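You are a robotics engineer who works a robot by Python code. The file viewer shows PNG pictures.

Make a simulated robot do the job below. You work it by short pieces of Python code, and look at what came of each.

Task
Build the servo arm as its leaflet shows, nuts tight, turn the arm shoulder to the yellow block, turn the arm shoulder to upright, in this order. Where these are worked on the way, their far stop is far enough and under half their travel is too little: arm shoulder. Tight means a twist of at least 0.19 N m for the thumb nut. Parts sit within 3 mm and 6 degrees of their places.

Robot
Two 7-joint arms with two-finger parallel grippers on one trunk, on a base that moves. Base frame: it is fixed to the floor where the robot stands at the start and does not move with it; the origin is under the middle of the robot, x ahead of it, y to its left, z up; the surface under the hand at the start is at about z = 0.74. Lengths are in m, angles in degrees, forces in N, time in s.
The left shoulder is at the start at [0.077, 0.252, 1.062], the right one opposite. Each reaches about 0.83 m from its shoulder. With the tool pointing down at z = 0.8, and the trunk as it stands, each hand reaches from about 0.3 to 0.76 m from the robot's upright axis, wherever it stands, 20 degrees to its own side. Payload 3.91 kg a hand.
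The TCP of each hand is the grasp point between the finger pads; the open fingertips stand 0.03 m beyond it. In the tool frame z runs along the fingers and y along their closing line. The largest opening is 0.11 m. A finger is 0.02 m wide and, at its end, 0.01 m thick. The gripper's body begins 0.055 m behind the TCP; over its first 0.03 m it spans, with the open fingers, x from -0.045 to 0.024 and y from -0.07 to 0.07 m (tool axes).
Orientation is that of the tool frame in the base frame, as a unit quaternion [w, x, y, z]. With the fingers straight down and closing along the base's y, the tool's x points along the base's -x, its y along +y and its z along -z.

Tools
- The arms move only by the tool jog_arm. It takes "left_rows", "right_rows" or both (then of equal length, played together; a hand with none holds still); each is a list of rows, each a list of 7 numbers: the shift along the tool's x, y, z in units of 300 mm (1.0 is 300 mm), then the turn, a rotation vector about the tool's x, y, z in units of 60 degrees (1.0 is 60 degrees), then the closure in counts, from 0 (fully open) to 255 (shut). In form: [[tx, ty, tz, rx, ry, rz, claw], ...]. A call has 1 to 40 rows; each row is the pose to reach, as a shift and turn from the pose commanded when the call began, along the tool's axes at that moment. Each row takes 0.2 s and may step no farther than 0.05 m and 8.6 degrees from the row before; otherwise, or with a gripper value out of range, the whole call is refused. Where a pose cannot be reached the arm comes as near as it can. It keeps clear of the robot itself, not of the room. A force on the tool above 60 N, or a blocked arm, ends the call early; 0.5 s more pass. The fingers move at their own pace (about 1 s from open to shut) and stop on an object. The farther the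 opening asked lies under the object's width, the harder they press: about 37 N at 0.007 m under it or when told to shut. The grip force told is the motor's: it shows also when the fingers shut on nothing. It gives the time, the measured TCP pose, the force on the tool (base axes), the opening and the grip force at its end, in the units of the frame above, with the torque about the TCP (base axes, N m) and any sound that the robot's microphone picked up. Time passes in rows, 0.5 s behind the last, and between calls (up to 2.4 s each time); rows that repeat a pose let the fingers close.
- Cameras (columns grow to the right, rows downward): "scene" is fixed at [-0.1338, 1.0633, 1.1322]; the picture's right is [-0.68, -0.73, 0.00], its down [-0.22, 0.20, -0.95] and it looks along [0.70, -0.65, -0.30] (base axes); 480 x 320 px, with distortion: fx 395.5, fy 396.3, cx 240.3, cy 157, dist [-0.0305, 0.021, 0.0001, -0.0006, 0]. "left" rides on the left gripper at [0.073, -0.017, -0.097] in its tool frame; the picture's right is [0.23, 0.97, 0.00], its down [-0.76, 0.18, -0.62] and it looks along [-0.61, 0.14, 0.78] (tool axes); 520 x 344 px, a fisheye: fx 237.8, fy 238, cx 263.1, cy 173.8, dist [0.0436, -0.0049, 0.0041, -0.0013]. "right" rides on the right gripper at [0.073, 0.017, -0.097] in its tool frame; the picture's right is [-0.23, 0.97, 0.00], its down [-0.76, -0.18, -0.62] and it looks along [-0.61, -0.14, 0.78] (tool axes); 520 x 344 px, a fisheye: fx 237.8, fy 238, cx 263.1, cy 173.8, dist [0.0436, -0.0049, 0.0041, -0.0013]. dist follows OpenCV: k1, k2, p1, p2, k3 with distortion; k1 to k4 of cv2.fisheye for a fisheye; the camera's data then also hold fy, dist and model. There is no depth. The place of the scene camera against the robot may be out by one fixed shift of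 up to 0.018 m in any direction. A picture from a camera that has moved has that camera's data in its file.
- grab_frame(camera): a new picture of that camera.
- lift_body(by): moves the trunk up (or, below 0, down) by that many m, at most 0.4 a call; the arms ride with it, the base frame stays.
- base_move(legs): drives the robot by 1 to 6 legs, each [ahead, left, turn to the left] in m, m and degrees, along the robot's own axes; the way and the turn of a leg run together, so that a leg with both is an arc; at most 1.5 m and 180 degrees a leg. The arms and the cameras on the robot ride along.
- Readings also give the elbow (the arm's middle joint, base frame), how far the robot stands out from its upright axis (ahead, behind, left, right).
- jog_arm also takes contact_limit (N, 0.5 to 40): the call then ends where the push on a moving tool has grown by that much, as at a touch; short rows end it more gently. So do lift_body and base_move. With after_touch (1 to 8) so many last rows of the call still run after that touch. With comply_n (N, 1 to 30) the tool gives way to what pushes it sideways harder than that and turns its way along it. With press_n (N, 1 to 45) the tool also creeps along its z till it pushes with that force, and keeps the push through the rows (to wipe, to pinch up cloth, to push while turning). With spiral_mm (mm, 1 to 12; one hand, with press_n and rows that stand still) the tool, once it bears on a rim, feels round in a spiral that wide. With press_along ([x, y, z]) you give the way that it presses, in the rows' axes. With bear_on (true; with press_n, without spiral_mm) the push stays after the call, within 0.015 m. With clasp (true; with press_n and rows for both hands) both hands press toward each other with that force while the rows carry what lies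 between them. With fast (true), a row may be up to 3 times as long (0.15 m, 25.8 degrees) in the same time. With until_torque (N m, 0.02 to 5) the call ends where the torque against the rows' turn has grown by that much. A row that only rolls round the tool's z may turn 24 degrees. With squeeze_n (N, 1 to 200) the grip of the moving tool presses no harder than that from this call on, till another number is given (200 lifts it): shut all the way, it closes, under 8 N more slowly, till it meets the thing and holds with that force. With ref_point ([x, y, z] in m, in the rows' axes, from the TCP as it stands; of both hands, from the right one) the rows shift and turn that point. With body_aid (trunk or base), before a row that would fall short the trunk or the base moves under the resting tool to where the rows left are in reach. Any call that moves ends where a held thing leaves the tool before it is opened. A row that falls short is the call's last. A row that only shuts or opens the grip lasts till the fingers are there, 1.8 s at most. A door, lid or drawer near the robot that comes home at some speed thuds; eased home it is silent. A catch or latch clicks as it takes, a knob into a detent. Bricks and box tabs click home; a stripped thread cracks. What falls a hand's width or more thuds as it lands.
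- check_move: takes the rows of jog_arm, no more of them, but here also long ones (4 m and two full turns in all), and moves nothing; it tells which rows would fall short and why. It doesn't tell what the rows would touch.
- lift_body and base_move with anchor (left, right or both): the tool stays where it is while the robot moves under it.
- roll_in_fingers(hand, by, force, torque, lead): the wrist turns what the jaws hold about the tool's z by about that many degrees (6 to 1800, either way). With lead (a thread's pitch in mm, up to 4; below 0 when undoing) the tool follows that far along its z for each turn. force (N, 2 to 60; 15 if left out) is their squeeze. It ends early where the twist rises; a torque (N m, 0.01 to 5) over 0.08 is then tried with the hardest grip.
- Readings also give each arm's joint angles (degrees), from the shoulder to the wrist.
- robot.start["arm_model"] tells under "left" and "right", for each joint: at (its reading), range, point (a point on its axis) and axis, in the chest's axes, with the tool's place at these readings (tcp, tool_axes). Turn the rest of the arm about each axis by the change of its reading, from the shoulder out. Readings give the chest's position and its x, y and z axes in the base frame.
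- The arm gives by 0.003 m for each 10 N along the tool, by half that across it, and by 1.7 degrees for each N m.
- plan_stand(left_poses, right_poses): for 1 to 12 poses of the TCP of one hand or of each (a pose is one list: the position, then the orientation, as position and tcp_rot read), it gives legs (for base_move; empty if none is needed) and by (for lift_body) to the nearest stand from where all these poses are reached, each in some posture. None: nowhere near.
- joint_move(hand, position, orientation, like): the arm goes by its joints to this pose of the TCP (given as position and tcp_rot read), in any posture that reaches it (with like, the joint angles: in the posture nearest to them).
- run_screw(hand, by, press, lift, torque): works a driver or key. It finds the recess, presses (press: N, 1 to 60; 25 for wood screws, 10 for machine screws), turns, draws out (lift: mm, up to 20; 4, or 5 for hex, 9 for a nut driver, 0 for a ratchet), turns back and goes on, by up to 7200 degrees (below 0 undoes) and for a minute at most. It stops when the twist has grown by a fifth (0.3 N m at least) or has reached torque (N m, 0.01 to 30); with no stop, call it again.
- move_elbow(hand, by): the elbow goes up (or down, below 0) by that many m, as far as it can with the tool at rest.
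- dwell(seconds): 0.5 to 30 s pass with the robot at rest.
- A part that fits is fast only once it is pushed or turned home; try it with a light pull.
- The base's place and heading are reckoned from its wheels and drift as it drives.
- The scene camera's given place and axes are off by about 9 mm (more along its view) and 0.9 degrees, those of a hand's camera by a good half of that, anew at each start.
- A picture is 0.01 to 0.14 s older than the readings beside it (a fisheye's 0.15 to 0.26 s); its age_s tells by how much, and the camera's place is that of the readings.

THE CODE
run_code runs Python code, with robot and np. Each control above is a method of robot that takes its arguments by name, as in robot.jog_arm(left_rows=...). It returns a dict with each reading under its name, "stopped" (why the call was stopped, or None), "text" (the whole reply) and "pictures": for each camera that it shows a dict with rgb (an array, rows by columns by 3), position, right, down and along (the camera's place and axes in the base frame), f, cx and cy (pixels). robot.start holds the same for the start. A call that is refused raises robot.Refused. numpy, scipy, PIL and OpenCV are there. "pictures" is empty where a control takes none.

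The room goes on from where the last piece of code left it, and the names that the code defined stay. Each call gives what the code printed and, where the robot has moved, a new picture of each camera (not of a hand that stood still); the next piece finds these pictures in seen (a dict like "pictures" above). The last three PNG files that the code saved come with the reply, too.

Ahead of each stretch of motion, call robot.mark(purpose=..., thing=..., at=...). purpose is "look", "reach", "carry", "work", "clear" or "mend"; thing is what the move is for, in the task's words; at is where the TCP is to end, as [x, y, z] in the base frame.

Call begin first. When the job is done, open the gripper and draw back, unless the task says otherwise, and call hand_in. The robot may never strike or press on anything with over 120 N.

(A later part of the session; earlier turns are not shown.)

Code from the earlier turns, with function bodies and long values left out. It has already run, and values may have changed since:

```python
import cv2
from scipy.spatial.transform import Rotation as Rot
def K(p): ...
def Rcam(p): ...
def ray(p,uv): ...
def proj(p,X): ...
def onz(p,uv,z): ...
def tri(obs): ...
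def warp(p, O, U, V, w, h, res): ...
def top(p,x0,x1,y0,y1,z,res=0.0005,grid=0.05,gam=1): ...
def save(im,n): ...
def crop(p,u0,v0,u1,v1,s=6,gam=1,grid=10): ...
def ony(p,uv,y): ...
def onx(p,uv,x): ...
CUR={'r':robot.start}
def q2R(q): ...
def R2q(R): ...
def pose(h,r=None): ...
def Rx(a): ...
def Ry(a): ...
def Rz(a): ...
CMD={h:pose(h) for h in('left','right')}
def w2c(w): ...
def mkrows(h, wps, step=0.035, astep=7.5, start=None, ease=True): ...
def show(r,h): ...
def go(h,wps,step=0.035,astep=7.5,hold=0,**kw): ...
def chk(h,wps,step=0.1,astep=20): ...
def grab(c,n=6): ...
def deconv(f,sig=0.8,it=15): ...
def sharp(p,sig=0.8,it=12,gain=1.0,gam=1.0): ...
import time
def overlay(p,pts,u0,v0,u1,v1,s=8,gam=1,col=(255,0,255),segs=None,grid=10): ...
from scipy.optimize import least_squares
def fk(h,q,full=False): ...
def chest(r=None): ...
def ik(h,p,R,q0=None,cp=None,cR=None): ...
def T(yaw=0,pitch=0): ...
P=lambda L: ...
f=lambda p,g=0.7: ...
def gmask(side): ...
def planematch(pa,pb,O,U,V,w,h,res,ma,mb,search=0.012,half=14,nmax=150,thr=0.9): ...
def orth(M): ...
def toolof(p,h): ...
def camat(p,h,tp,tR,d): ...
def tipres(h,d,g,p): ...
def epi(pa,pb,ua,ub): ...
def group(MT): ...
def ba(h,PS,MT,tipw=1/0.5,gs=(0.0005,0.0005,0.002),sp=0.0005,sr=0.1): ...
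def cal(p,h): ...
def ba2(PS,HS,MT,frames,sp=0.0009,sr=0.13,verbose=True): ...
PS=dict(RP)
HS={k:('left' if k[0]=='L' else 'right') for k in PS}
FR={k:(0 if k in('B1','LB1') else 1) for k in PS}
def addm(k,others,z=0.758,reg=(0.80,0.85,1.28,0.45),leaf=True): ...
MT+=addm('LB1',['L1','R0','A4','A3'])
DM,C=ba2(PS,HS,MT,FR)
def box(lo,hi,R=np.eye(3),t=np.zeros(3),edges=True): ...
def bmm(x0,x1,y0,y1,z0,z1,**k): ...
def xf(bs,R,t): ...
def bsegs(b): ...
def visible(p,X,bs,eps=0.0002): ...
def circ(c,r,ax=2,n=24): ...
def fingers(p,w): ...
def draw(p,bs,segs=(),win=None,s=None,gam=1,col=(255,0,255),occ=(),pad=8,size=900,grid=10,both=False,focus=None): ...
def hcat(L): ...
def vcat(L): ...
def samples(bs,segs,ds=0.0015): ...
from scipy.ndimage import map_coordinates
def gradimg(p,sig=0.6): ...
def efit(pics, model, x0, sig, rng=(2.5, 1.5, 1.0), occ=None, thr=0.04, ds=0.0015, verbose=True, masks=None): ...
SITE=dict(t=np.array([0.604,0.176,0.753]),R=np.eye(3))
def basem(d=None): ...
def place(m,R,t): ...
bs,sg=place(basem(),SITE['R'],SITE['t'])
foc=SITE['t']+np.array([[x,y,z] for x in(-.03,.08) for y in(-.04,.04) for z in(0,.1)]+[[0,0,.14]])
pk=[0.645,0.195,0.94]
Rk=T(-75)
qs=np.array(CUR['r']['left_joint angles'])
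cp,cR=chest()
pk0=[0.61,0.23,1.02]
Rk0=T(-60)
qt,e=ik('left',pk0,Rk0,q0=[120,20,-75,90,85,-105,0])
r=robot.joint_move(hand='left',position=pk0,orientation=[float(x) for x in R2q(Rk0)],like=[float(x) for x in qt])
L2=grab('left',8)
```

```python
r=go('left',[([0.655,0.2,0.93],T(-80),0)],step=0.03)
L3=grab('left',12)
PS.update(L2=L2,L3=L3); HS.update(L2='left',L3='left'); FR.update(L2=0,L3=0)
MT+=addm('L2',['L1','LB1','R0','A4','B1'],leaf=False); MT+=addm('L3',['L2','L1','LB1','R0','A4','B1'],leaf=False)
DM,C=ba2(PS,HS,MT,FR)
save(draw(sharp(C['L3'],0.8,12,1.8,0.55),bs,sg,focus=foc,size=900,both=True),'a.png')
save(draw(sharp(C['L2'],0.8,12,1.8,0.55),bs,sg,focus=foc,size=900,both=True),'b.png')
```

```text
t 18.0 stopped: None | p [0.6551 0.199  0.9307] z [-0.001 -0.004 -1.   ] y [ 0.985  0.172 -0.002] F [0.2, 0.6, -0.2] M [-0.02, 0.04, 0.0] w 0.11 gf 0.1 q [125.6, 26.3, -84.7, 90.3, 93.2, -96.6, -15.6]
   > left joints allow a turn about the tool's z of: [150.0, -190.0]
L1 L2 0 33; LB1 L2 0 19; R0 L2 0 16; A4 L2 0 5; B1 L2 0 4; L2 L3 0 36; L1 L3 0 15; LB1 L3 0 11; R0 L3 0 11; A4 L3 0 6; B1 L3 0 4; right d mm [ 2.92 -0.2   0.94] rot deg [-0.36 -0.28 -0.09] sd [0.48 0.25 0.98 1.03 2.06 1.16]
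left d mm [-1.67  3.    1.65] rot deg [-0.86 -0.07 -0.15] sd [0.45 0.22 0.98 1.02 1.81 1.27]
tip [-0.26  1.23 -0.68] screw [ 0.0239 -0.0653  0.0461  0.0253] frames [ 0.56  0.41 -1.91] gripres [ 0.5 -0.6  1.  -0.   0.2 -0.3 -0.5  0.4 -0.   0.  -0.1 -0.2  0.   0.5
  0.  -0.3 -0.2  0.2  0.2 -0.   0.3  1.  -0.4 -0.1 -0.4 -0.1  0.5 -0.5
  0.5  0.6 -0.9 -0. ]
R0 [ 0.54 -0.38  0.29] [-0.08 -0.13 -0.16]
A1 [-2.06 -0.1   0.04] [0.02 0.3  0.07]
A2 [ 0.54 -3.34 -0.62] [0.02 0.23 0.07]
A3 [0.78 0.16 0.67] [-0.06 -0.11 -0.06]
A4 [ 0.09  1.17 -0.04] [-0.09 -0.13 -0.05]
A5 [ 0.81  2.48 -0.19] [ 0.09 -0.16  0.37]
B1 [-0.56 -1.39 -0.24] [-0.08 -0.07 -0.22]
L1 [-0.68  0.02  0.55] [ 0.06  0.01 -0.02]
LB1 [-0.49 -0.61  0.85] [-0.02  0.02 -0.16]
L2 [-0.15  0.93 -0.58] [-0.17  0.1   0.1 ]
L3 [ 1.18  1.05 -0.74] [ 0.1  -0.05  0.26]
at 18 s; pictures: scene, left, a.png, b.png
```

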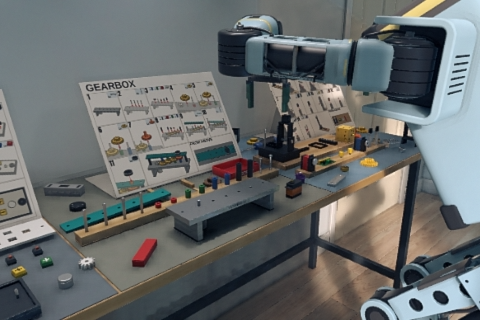

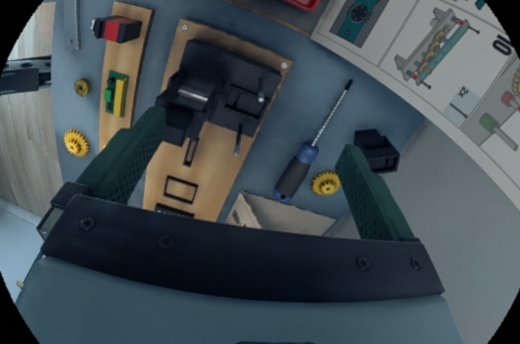

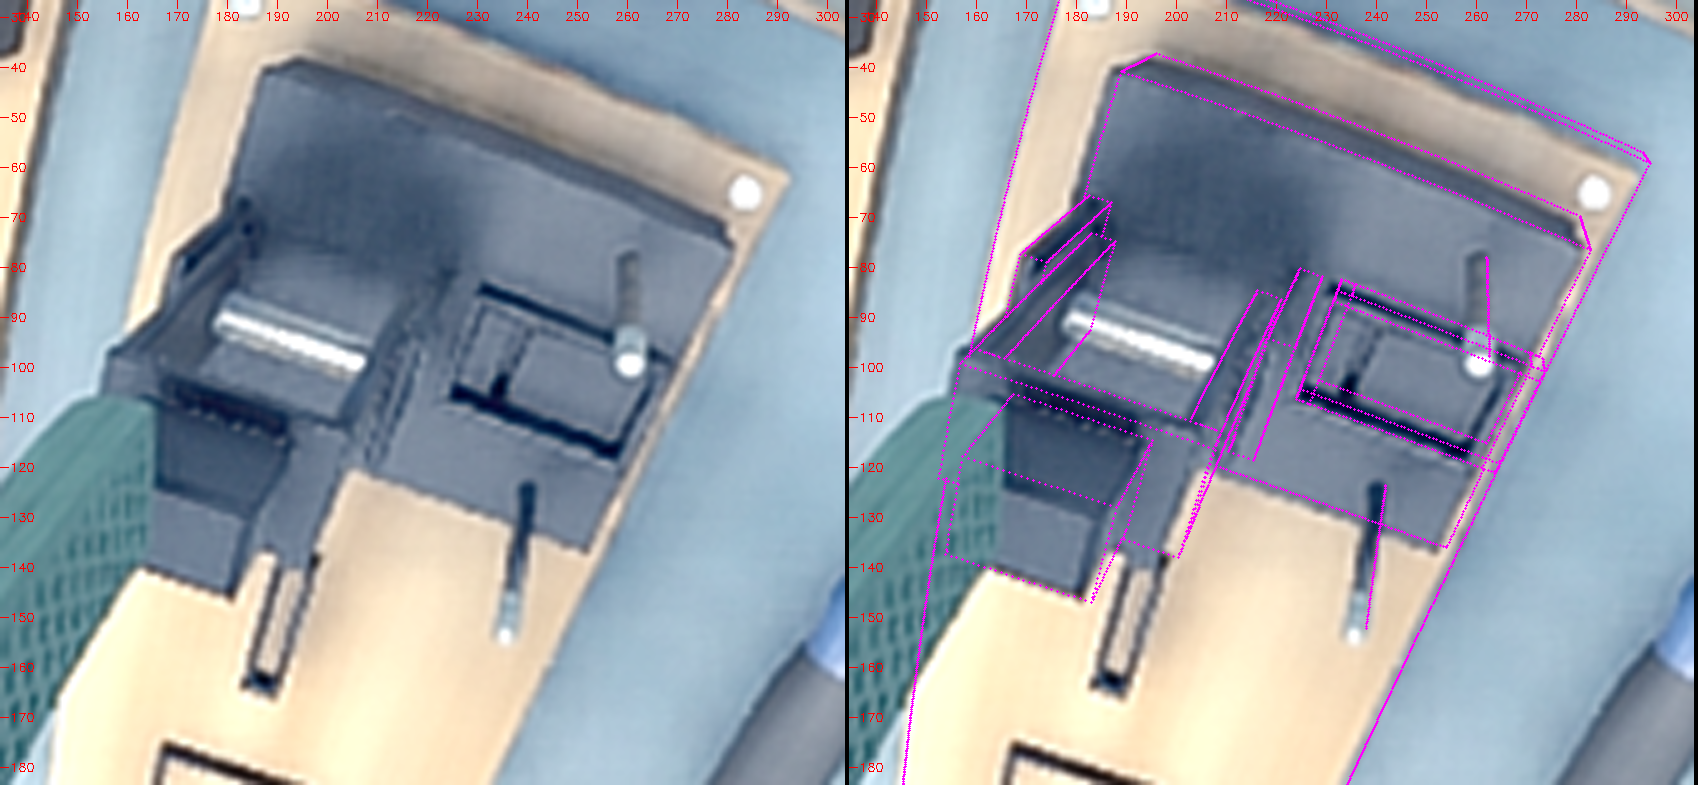

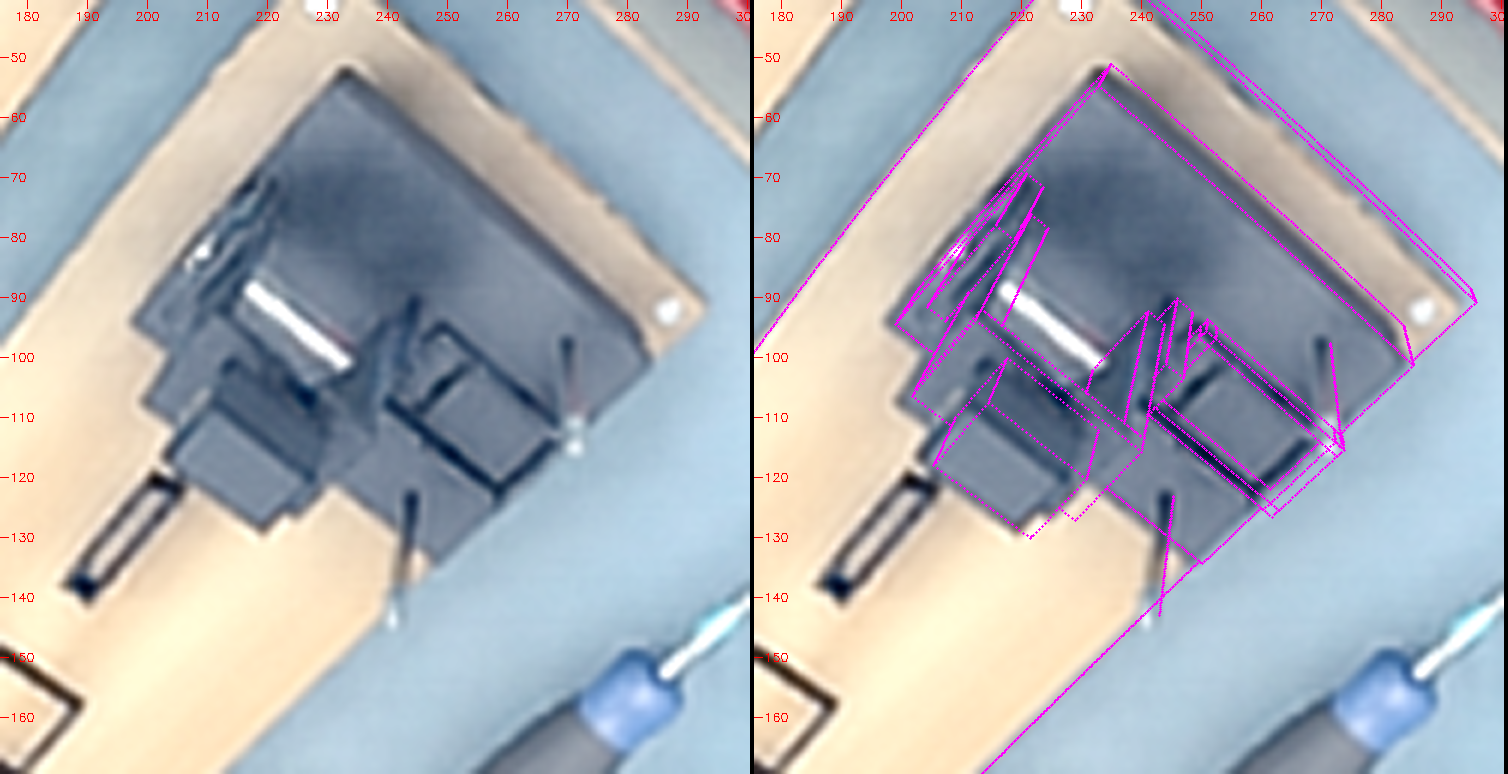

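```python
def cyl(c,r,z0,z1,p,ax=2):
    # silhouette lines + end circles of a cylinder along axis ax through c, seen from camera position p (same frame)
    c=np.array(c,float); d=np.array(p)-c; d[ax]=0; d/=np.linalg.norm(d); e=np.zeros(3); e[ax]=1; t=np.cross(e,d)*r
    a=c.copy();a[ax]=z0;b=c.copy();b[ax]=z1
    return [(a+t,b+t),(a-t,b-t)]
BN='px0 px1 phy ph thx thy ttop chx chy cz0 cz1 legt kx0 kx1 khy ktop qx0 qx1 qhy qw qh sx sy stop bx0 bx1 by1'.split()
B0=dict(zip(BN,[-26.5,74.5,38,29,11,8,136,20,10,109,115,5,21,25,12,72,32.5,71.5,10.5,2,8,55.5,28.5,87,-51,83,55]))
def basem(B,cam=None):
    g=type('o',(),B)
    bs=[bmm(g.bx0,g.bx1,-410,g.by1,-12,0),bmm(g.px0,g.px1,-g.phy,g.phy,0,g.ph),bmm(-g.thx,g.thx,-g.thy,g.thy,g.cz1,g.ttop),bmm(-g.chx,g.chx,-g.chy,g.chy,g.cz0,g.cz1),
        bmm(-g.chx,-g.chx+g.legt,-g.chy,g.chy,45,g.cz0),bmm(g.chx-g.legt,g.chx,-g.chy,g.chy,45,g.cz0),bmm(-g.kx1,-g.kx0,-g.khy,g.khy,g.ph,g.ktop),bmm(g.kx0,g.kx1,-g.khy,g.khy,g.ph,g.ktop)]
    z=(g.ph,g.ph+g.qh); a,b,c,w=g.qx0,g.qx1,g.qhy,g.qw
    bs+=[bmm(a-w,b+w,-c-w,-c,*z),bmm(a-w,b+w,c,c+w,*z),bmm(b,b+w,-c,c,*z),bmm(a-w,a,-c,c,*z)]
    sg=[]
    for y in(-g.sy,g.sy): sg+=cyl(np.array([g.sx,y,0])*1e-3,0.002,g.ph*1e-3,g.stop*1e-3,cam if cam is not None else [-1,0,0])
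    return bs,sg
def posem(x,t0=np.zeros(3),R0=np.eye(3)): # x: mm, deg (rot about part origin)
    x=np.r_[x,np.zeros(6-len(x))]; return Rot.from_rotvec(np.radians([x[5],x[4],x[3]])).as_matrix()@R0,t0+x[:3]*1e-3
keys=['L3','L2','LB1','A4']; pics=[C[k] for k in keys]
def mod(x,i):
    R,t=posem(x[:4],SITE['t']); nb=len(BN); t=t+x[4+nb+3*i:7+nb+3*i]*1e-3
    return place(basem(dict(zip(BN,x[4:4+nb])),R.T@(pics[i]['position']-t)),R,t)
x0=np.r_[-1,0,0,0,[B0[k] for k in BN],np.zeros(12)]; sig=np.r_[2,2,1,0.5,np.ones(len(BN))*1.5,np.ones(12)*0.4]
t0=time.time()
x=efit(pics,mod,x0,sig,occ=[fingers(p,0.11) for p in pics],rng=(2,1.2,1.0)); print(time.time()-t0)
BB=dict(zip(BN,np.round(x[4:4+len(BN)],1))); print(BB)
xb=x
save(hcat([draw(sharp(pics[i],0.8,12,1.8,0.55),*mod(x,i),focus=foc,size=900) for i in(0,1)]),'a.png')
save(hcat([draw(sharp(pics[i],0.8,12,1.8,0.55),*mod(x,i),focus=foc,size=900) for i in(2,3)]),'b.png')
save(hcat([crop(sharp(C['L3'],0.8,12,1.5,0.6),85,5,150,55,14),crop(sharp(C['L2'],0.8,12,1.5,0.6),155,0,210,45,14)]),'c.png')
```

```text
fit [-1.7600e+00 -7.6000e-01  2.2400e+00 -3.3000e-01 -2.7660e+01  7.6030e+01
  3.9480e+01  2.6810e+01  1.1740e+01  7.6200e+00  1.3437e+02  1.9320e+01
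  1.1530e+01  1.0901e+02  1.1249e+02  3.1900e+00  2.1300e+01  2.4170e+01
  1.2910e+01  7.1290e+01  3.1540e+01  7.3470e+01  1.1850e+01  4.2000e-01
  7.3600e+00  5.6500e+01  2.8690e+01  8.7000e+01 -4.9590e+01  8.4240e+01
  5.5240e+01 -1.9000e-01 -2.5000e-01 -9.3000e-01 -5.5000e-01 -3.8000e-01
  3.4000e-01  2.3000e-01  1.0000e-02  5.6000e-01  4.7000e-01  5.8000e-01
  3.9000e-01] 
 sd [0.2  0.21 0.3  0.01 0.07 0.1  0.06 0.14 0.07 0.1  0.18 0.05 0.09 0.22
 0.18 0.07 0.08 0.06 0.15 0.34 0.14 0.14 0.07 0.09 0.13 0.07 0.09 1.5
 0.06 0.09 0.09 0.21 0.21 0.23 0.2  0.21 0.26 0.21 0.26 0.26 0.2  0.28
 0.23] n [1399, 1495, 1678, 1692] med [0.24, 0.23, 0.22, 0.22]
33.25995349884033
{'px0': np.float64(-27.7), 'px1': np.float64(76.0), 'phy': np.float64(39.5), 'ph': np.float64(26.8), 'thx': np.float64(11.7), 'thy': np.float64(7.6), 'ttop': np.float64(134.4), 'chx': np.float64(19.3), 'chy': np.float64(11.5), 'cz0': np.float64(109.0), 'cz1': np.float64(112.5), 'legt': np.float64(3.2), 'kx0': np.float64(21.3), 'kx1': np.float64(24.2), 'khy': np.float64(12.9), 'ktop': np.float64(71.3), 'qx0': np.float64(31.5), 'qx1': np.float64(73.5), 'qhy': np.float64(11.9), 'qw': np.float64(0.4), 'qh': np.float64(7.4), 'sx': np.float64(56.5), 'sy': np.float64(28.7), 'stop': np.float64(87.0), 'bx0': np.float64(-49.6), 'bx1': np.float64(84.2), 'by1': np.float64(55.2)}
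at 18 s; pictures: a.png, b.png, c.png
```

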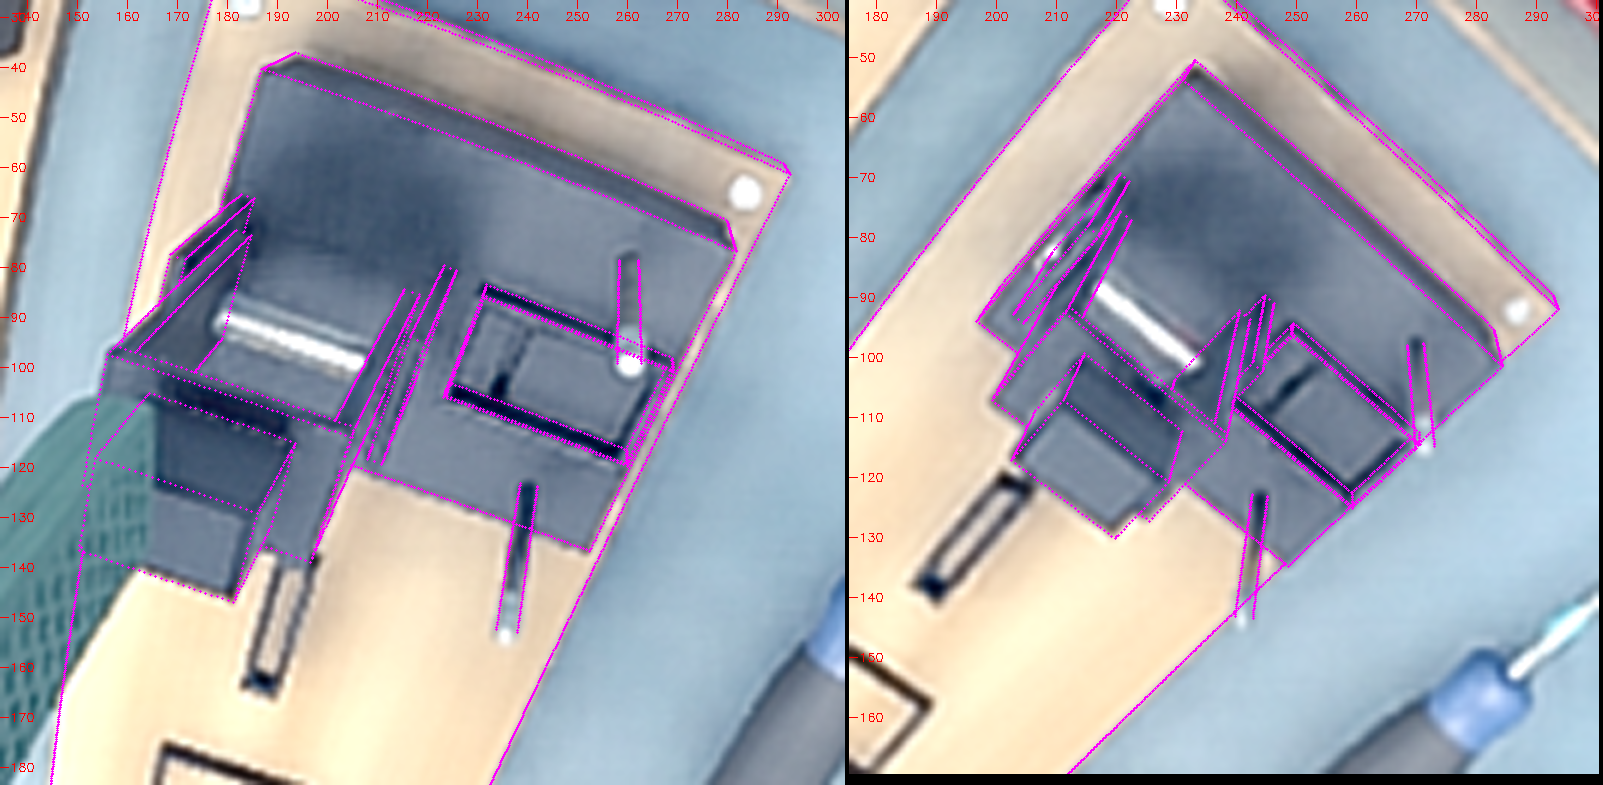

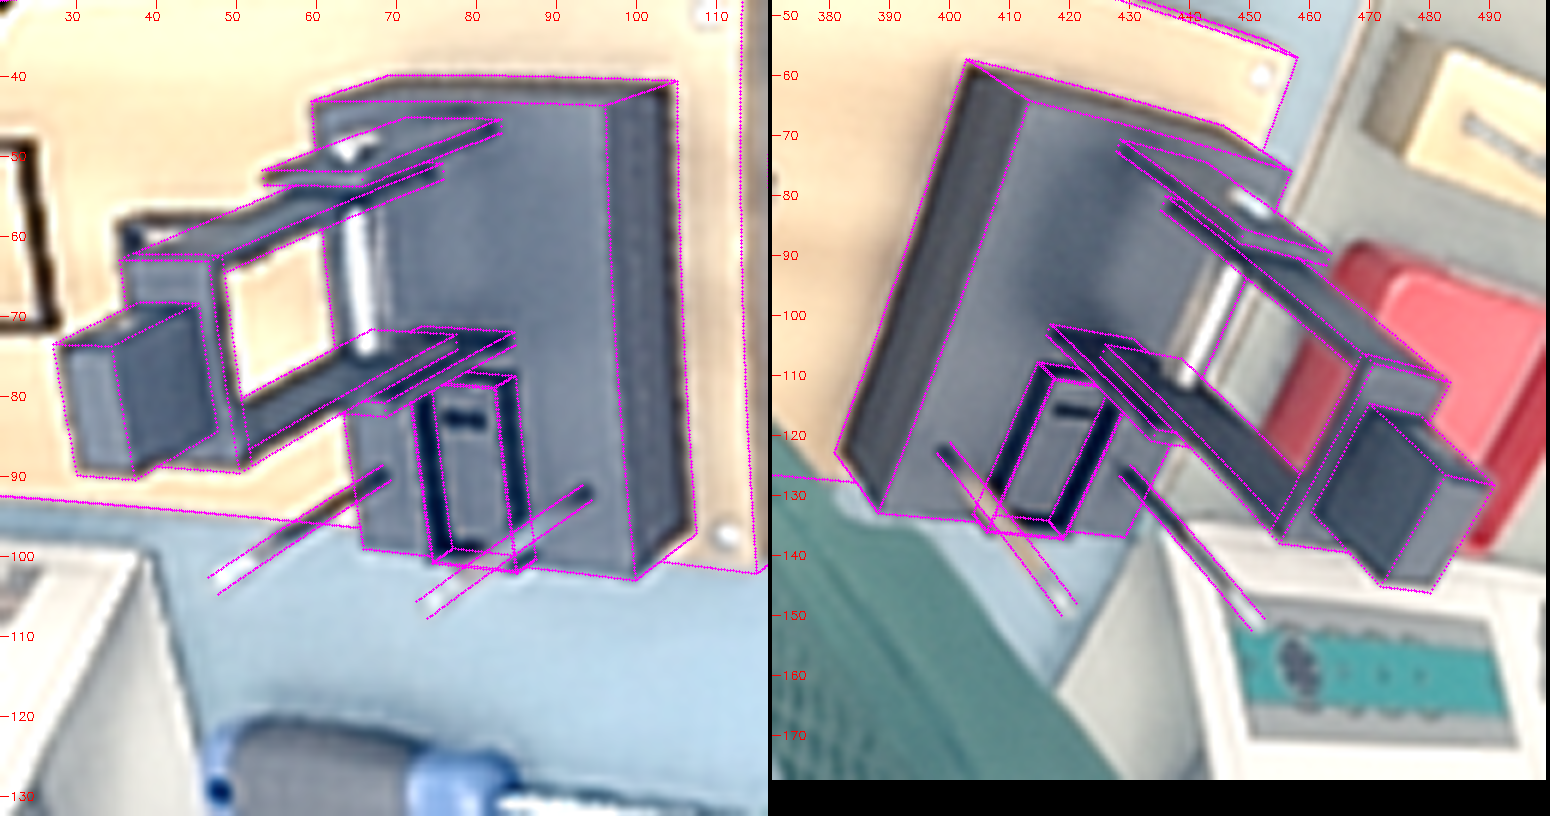

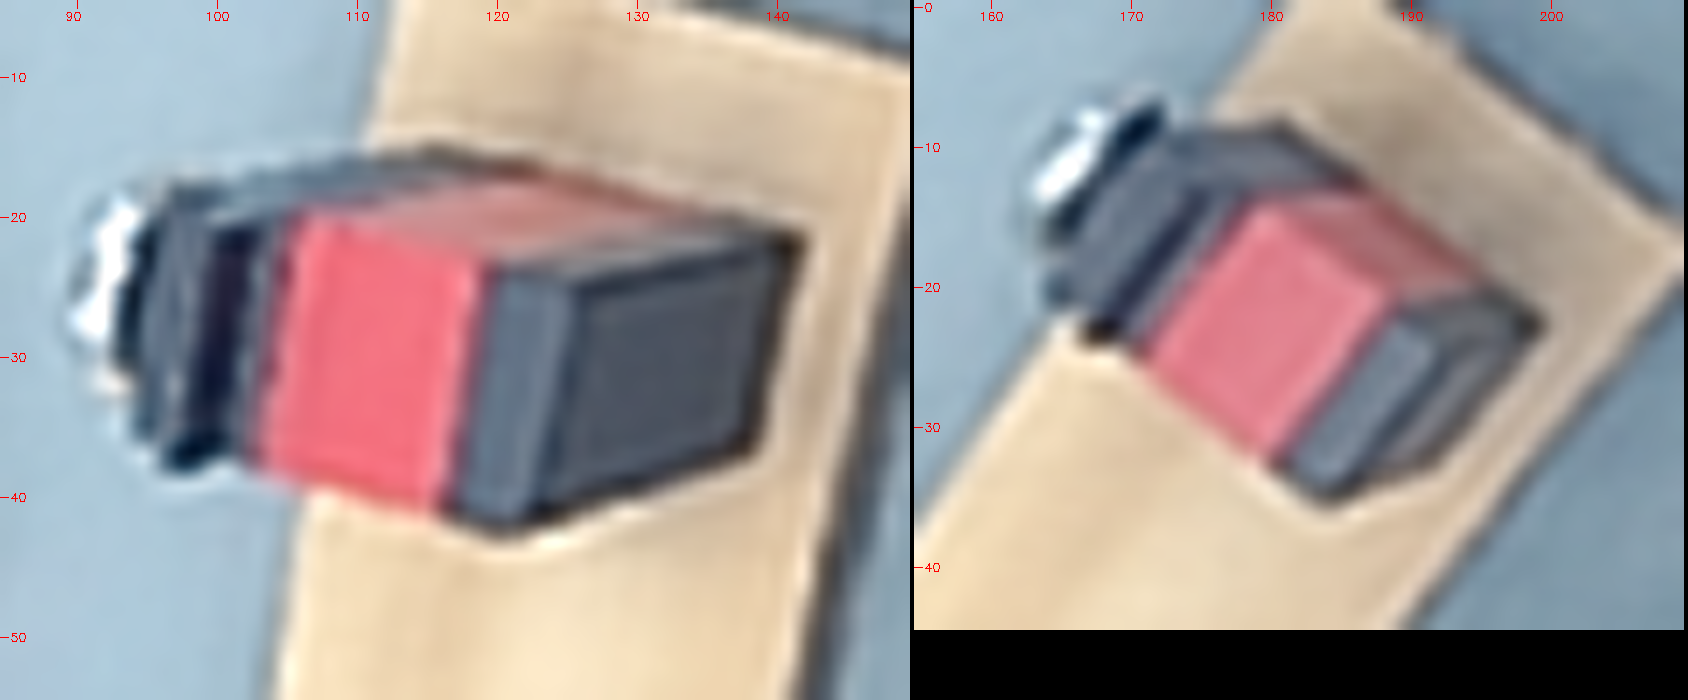

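```python
np.set_printoptions(suppress=True,linewidth=160)
R_,t_=posem(xb[:4],SITE['t']); SITE=dict(R=R_,t=t_); print(SITE)
BB={k:float(v) for k,v in BB.items()}; BB.update(qx0=33.3,qx1=71.7,qhy=10.4,qw=1.9)
def servom(d):
    L,W,H,e0,e1,eh,r0,r1=d
    bs=[bmm(-L/2,r0,-W/2,W/2,0,H),bmm(r0,r1,-W/2,W/2,0,H),bmm(r1,L/2,-W/2,W/2,0,H),bmm(e0,e1,-W/2+1,W/2-1,H,H+eh),bmm(-L/2-6,-L/2,-9,9,H-19,H-1,edges=False)]
    return bs,[]
SD=[38,20,40,-10,-7.5,7,-5,12]
def fitpart(pics,mfun,t0,R0,dims,sdims,spose=(2,2,1,3),jit=0.5,rng=(2.5,1.5,1.0),w=0.11,occ=None,**kw):
    npz=len(spose); nd=len(dims)
    def mod(x,i):
        R,t=posem(x[:npz],np.array(t0),R0); 
        if len(pics)>1: t=t+x[npz+nd+3*i:npz+nd+3+3*i]*1e-3
        d=x[npz:npz+nd]
        m=mfun(d,R.T@(pics[i]['position']-t)) if mfun.__code__.co_argcount>1 else mfun(d)
        return place(m,R,t)
    nj=3*len(pics) if len(pics)>1 else 0
    x0=np.r_[np.zeros(npz),dims,np.zeros(nj)]; sig=np.r_[spose,np.ones(nd)*sdims,np.ones(nj)*jit]
    x=efit(pics,mod,x0,sig,rng=rng,occ=[(fingers(p,p.get('w',w)) if 'tp' in p else [])+list(occ or []) for p in pics],**kw)
    R,t=posem(x[:npz],np.array(t0),R0); print('t',np.round(t,4),'ypr',np.round(Rot.from_matrix(R).as_euler('ZYX',degrees=True),2))
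    return dict(R=R,t=t,d=x[npz:npz+nd],mods=[mod(x,i) for i in range(len(pics))],pics=pics,x=x,occ=list(occ or []))
def showfit(F,size=560,gain=1.5,gam=0.6,both=False,pad=10,ncol=3):
    ims=[draw(sharp(p,0.8,10,gain,gam),*m,size=size,both=both,pad=pad,occ=(fingers(p,p.get('w',0.11)) if 'tp' in p else [])+F['occ']) for p,m in zip(F['pics'],F['mods'])]
    return vcat([hcat(ims[i:i+ncol]) for i in range(0,len(ims),ncol)])
FS=fitpart([C[k] for k in('L3','L2','L1','R0')],servom,[0.493,0.205,0.753],np.eye(3),SD,1.5)
save(showfit(FS,ncol=2,size=650),'a.png')
```

```text
{'R': array([[ 0.99998339,  0.00576299,  0.        ],
       [-0.00576299,  0.99998339,  0.        ],
       [ 0.        ,  0.        ,  1.        ]]), 't': array([0.602245  , 0.17523677, 0.75523584])}
fit [-0.77  0.53  0.16  0.19 36.03 19.27 40.09 -8.22 -8.2   6.87 -5.57 10.84  0.3   0.01 -0.18 -0.02 -0.55 -0.04  0.02  0.1   0.02 -0.35  0.46  0.24] 
 sd [0.28 0.27 0.53 0.22 0.22 0.11 0.32 0.18 0.18 0.28 0.12 0.13 0.36 0.28 0.44 0.29 0.29 0.47 0.31 0.33 0.46 0.32 0.4  0.45] n [276, 260, 253, 250] med [0.13, 0.16, 0.13, 0.15]
t [0.4922 0.2055 0.7532] ypr [0.19 0.   0.  ]
at 18 s; pictures: a.png
```

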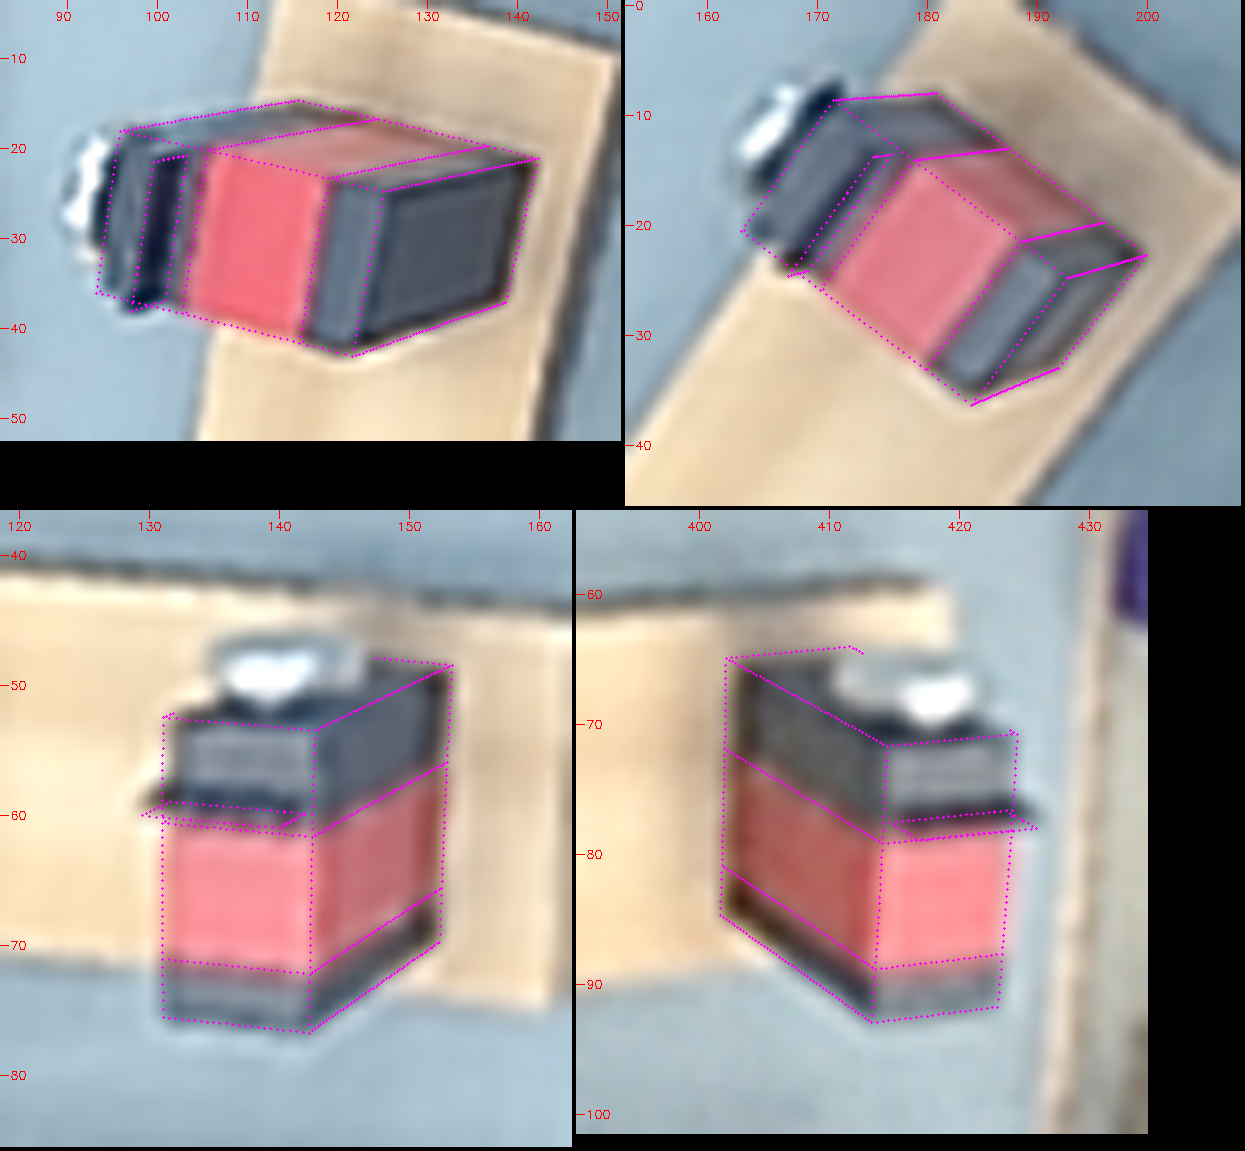

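```python
SD=[36,19.6,40,-10.5,-8,7,-5.5,11]
robot.mark(purpose='reach',thing='red shoulder servo',at=[0.492,0.2055,0.81])
r=go('left',[([0.56,0.205,0.94],T(-35),w2c(0.075)),([0.492,0.2055,0.85],T(0),w2c(0.045))],step=0.03)
def look(h,n=6):
    p=cal(grab(h,n),h); p['w']=CUR['r'][h+'_gripper_width']; return p
p1=look('left')
F=fitpart([p1],servom,FS['t'],FS['R'],SD,0.3,spose=(2,2,1,2))
print(p1['tp'],p1['tR'].T@(F['t']-p1['tp']))
save(showfit(F,size=800,both=True,pad=30),'a.png')
```

```text
t 20.6 stopped: None | p [0.4929 0.2055 0.8496] z [ 0.006  0.002 -1.   ] y [-0.006  1.     0.002] F [-0.1, -0.4, -0.3] M [-0.03, 0.02, 0.02] w 0.0447 gf 0.0 q [121.5, 36.0, -93.0, 128.2, 86.9, -87.8, 92.8]
   > left joints allow a turn about the tool's z of: [260.0, -80.0]
fit [  0.74  -1.05  -0.46   0.83  35.85  19.11  39.92 -10.95  -8.     6.99  -5.55  11.38] 
 sd [0.45 0.1  0.85 0.19 0.28 0.14 0.29 0.22 0.3  0.3  0.3  0.22] n [225] med [0.24]
t [0.493  0.2045 0.7527] ypr [1.02 0.   0.  ]
[0.49236144 0.20468215 0.84944765] [ 0.00006692 -0.0004144   0.09674632]
at 21 s; pictures: scene, left, a.png
```

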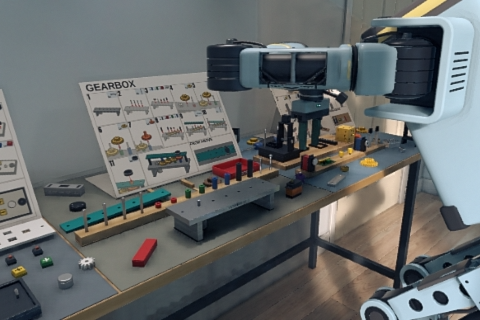

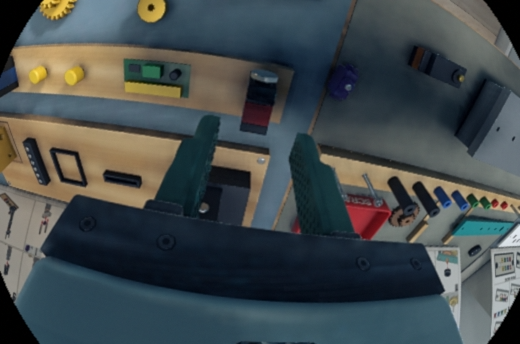

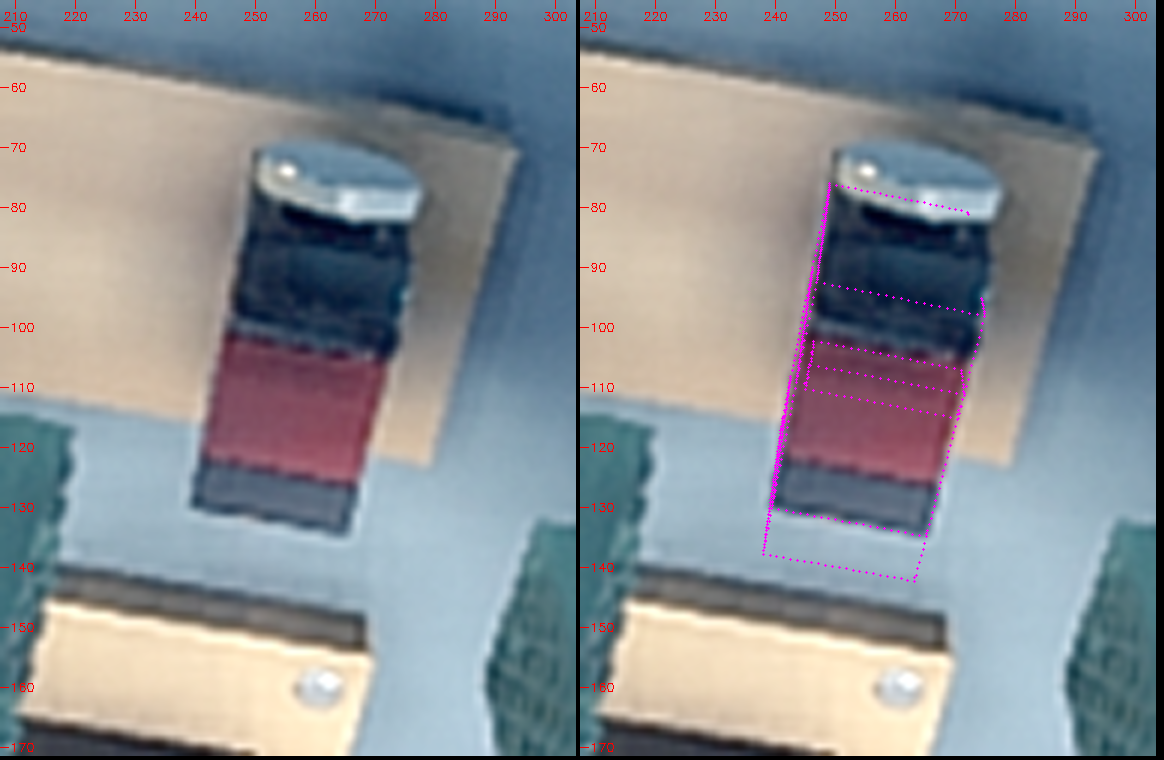

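```python
def sitem(p=None):
    cam=None if p is None else SITE['R'].T@(p['position']-SITE['t'])
    return place(basem(BB,cam),SITE['R'],SITE['t'])
bs,sg=sitem(p1)
m=place(servom(SD),FS['R'],FS['t'])
save(draw(sharp(p1,0.8,10,1.5,0.6),bs+m[0],sg,win=[60,0,330,230],s=6,occ=fingers(p1,0.045)),'a.png')
print(CUR['r']['chest position'],CUR['r']['chest axes'],CUR['r']['robot x, y, heading'])
for k in('L3','L2','L1','LB1'):
    print(k,C[k]['tp'],toolof(PS[k],'left')[0])
print(DM)
```

```text
[0.17, 0.091, 1.0705] [[0.8444, -0.0022, -0.5357], [0.0026, 1.0, 0.0], [0.5357, -0.0014, 0.8444]] [0.1076, 0.0892, -0.1]
L3 [0.65688964 0.20036236 0.93045807] [0.65570555 0.19930981 0.93119953]
L2 [0.60982969 0.23111544 1.01983198] [0.60998169 0.23018742 1.02040706]
L1 [0.46129792 0.382177   1.03462131] [0.46068405 0.3826295  1.03406849]
LB1 [0.57094399 0.47123998 1.03560839] [0.57143796 0.47184735 1.03476165]
{'right': array([ 0.00292201, -0.00019947,  0.00093999, -0.00631865, -0.00496644, -0.00154095]), 'left': array([-0.00167361,  0.00299832,  0.00164603, -0.01493891, -0.00113843, -0.00268262])}
at 21 s; pictures: a.png
```

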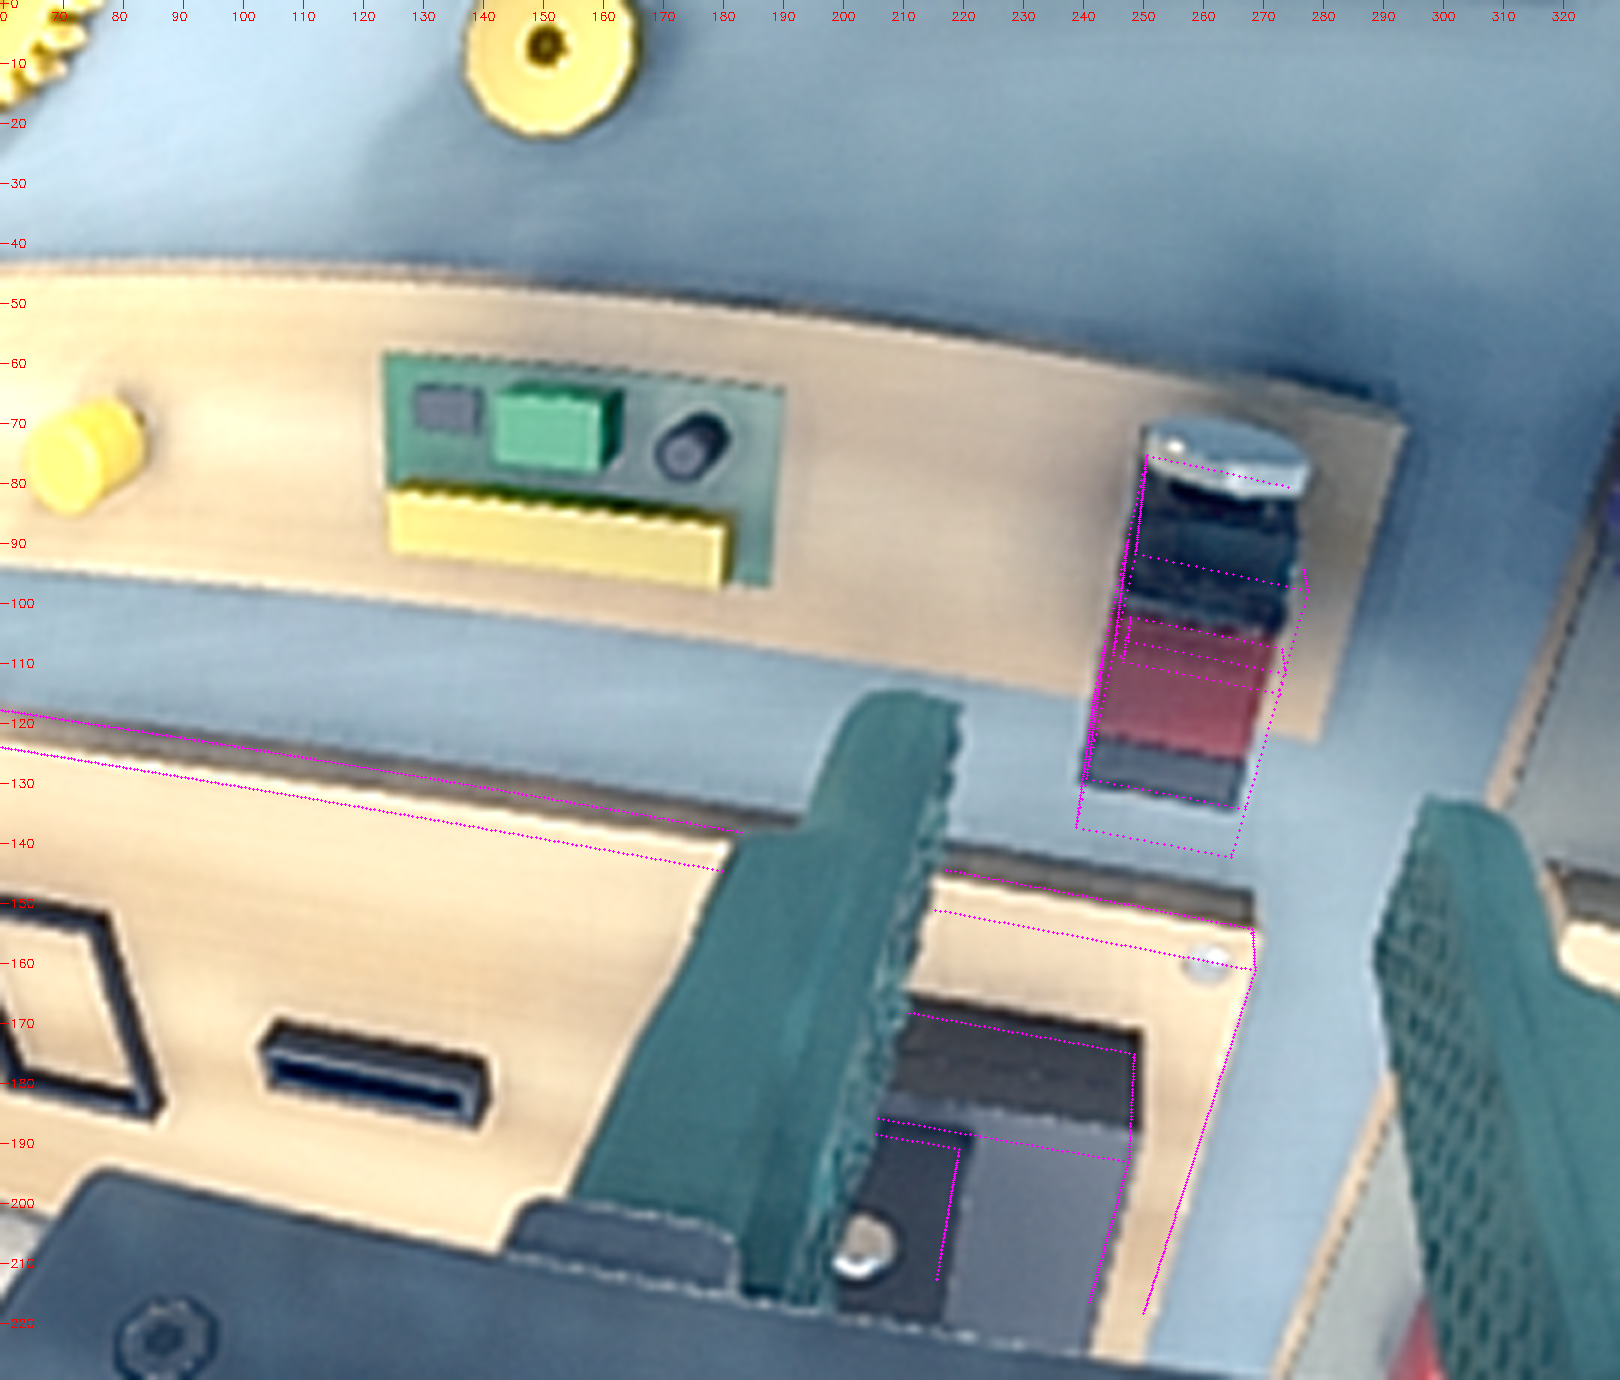

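```python
def shiftpic(p,x):
    # x: tool pose correction, mm and deg (about base z,y,x at the camera)
    x=np.r_[x,np.zeros(6-len(x))]; Q=Rot.from_rotvec(np.radians([x[5],x[4],x[3]])).as_matrix(); q=dict(p); c=p['position']
    q['position']=c+x[:3]*1e-3; q['right'],q['down'],q['along']=Rcam(p)@Q.T
    if 'tp' in p: q['tp']=q['position']+Q@(p['tp']-c); q['tR']=Q@p['tR']
    return q
def locate(p,m,init=(0,0,0,0,0,0),sig=(4,4,4,.4,.4,.4),rng=(3,2,1.2),occ=(),**kw):
    c=p['position']
    def mod(x,i):
        Q=Rot.from_rotvec(np.radians([x[5],x[4],x[3]])).as_matrix()
        return place(m,Q.T,c-Q.T@(c+x[:3]*1e-3))
    x=efit([p],mod,np.array(init,float),sig,rng=rng,occ=[fingers(p,p.get('w',0.11))+list(occ)],ds=0.002,**kw)
    return shiftpic(p,x),x
PS['L4']=p1;HS['L4']='left';FR['L4']=0
MT+=addm('L4',['L3','L2','L1','LB1','R0','A4','B1'],leaf=False,z=0.755)
DM2,C2=ba2(PS,HS,MT,FR,sp=0.003,sr=0.3)
q1,x=locate(p1,(bs+m[0],sg),init=(6,0,0,0,0,0))
save(draw(sharp(q1,0.8,10,1.5,0.6),bs+m[0],sg,win=[60,0,330,230],s=6,occ=fingers(q1,0.045)),'a.png')
```

```text
L3 L4 0 4; L2 L4 0 14; L1 L4 0 21; LB1 L4 0 4; R0 L4 0 16; A4 L4 0 2; B1 L4 0 3; right d mm [ 1.89 -0.6   3.03] rot deg [-0.41 -0.31 -0.13] sd [0.7  0.32 1.32 1.33 3.39 1.79]
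left d mm [-2.58  3.46  3.75] rot deg [-0.8  -0.13 -0.02] sd [0.66 0.27 1.31 1.25 3.16 1.7 ]
tip [-0.39  0.47 -0.41] screw [ 0.0238 -0.0638  0.0453  0.0248] frames [-0.59 -2.4   0.83] gripres [ 0.3 -0.6  0.8 -0.   0.3 -0.3 -0.4  0.4 -0.2  0.2  0.  -0.1 -0.   0.4 -0.1 -0.4 -0.2  0.3  0.3  0.1  0.7  0.6  0.  -0.4 -0.3  0.2  0.1 -0.5  0.2  0.5 -0.5
 -0.3]
R0 [ 0.58 -1.3  -0.03] [-0.06 -0.22 -0.12]
A1 [-2.23 -0.3  -0.69] [0.09 0.53 0.08]
A2 [ 0.22 -3.64 -1.28] [0.06 0.42 0.03]
A3 [0.35 0.01 0.22] [-0.09 -0.11 -0.13]
A4 [ 0.34  0.66 -0.34] [-0.13 -0.21 -0.1 ]
A5 [ 1.52  3.34 -2.  ] [ 0.03 -0.42  0.34]
B1 [-0.92 -2.23 -0.81] [-0.16 -0.22 -0.15]
L1 [-0.99  0.37  1.02] [0.13 0.02 0.15]
LB1 [-2.7  -0.81  1.46] [0.07 0.   0.13]
L2 [-0.31  2.27 -0.9 ] [-0.35  0.14  0.43]
L3 [ 1.36  1.78 -1.02] [ 0.09 -0.08  0.65]
L4 [ 2.79 -0.15  4.38] [-0.15  0.19 -1.32]
fit [ 3.38  2.53  0.95 -1.53 -0.54  0.1 ] 
 sd [0.25 0.21 0.67 0.04 0.12 0.05] n [651] med [0.19]
at 21 s; pictures: a.png
```

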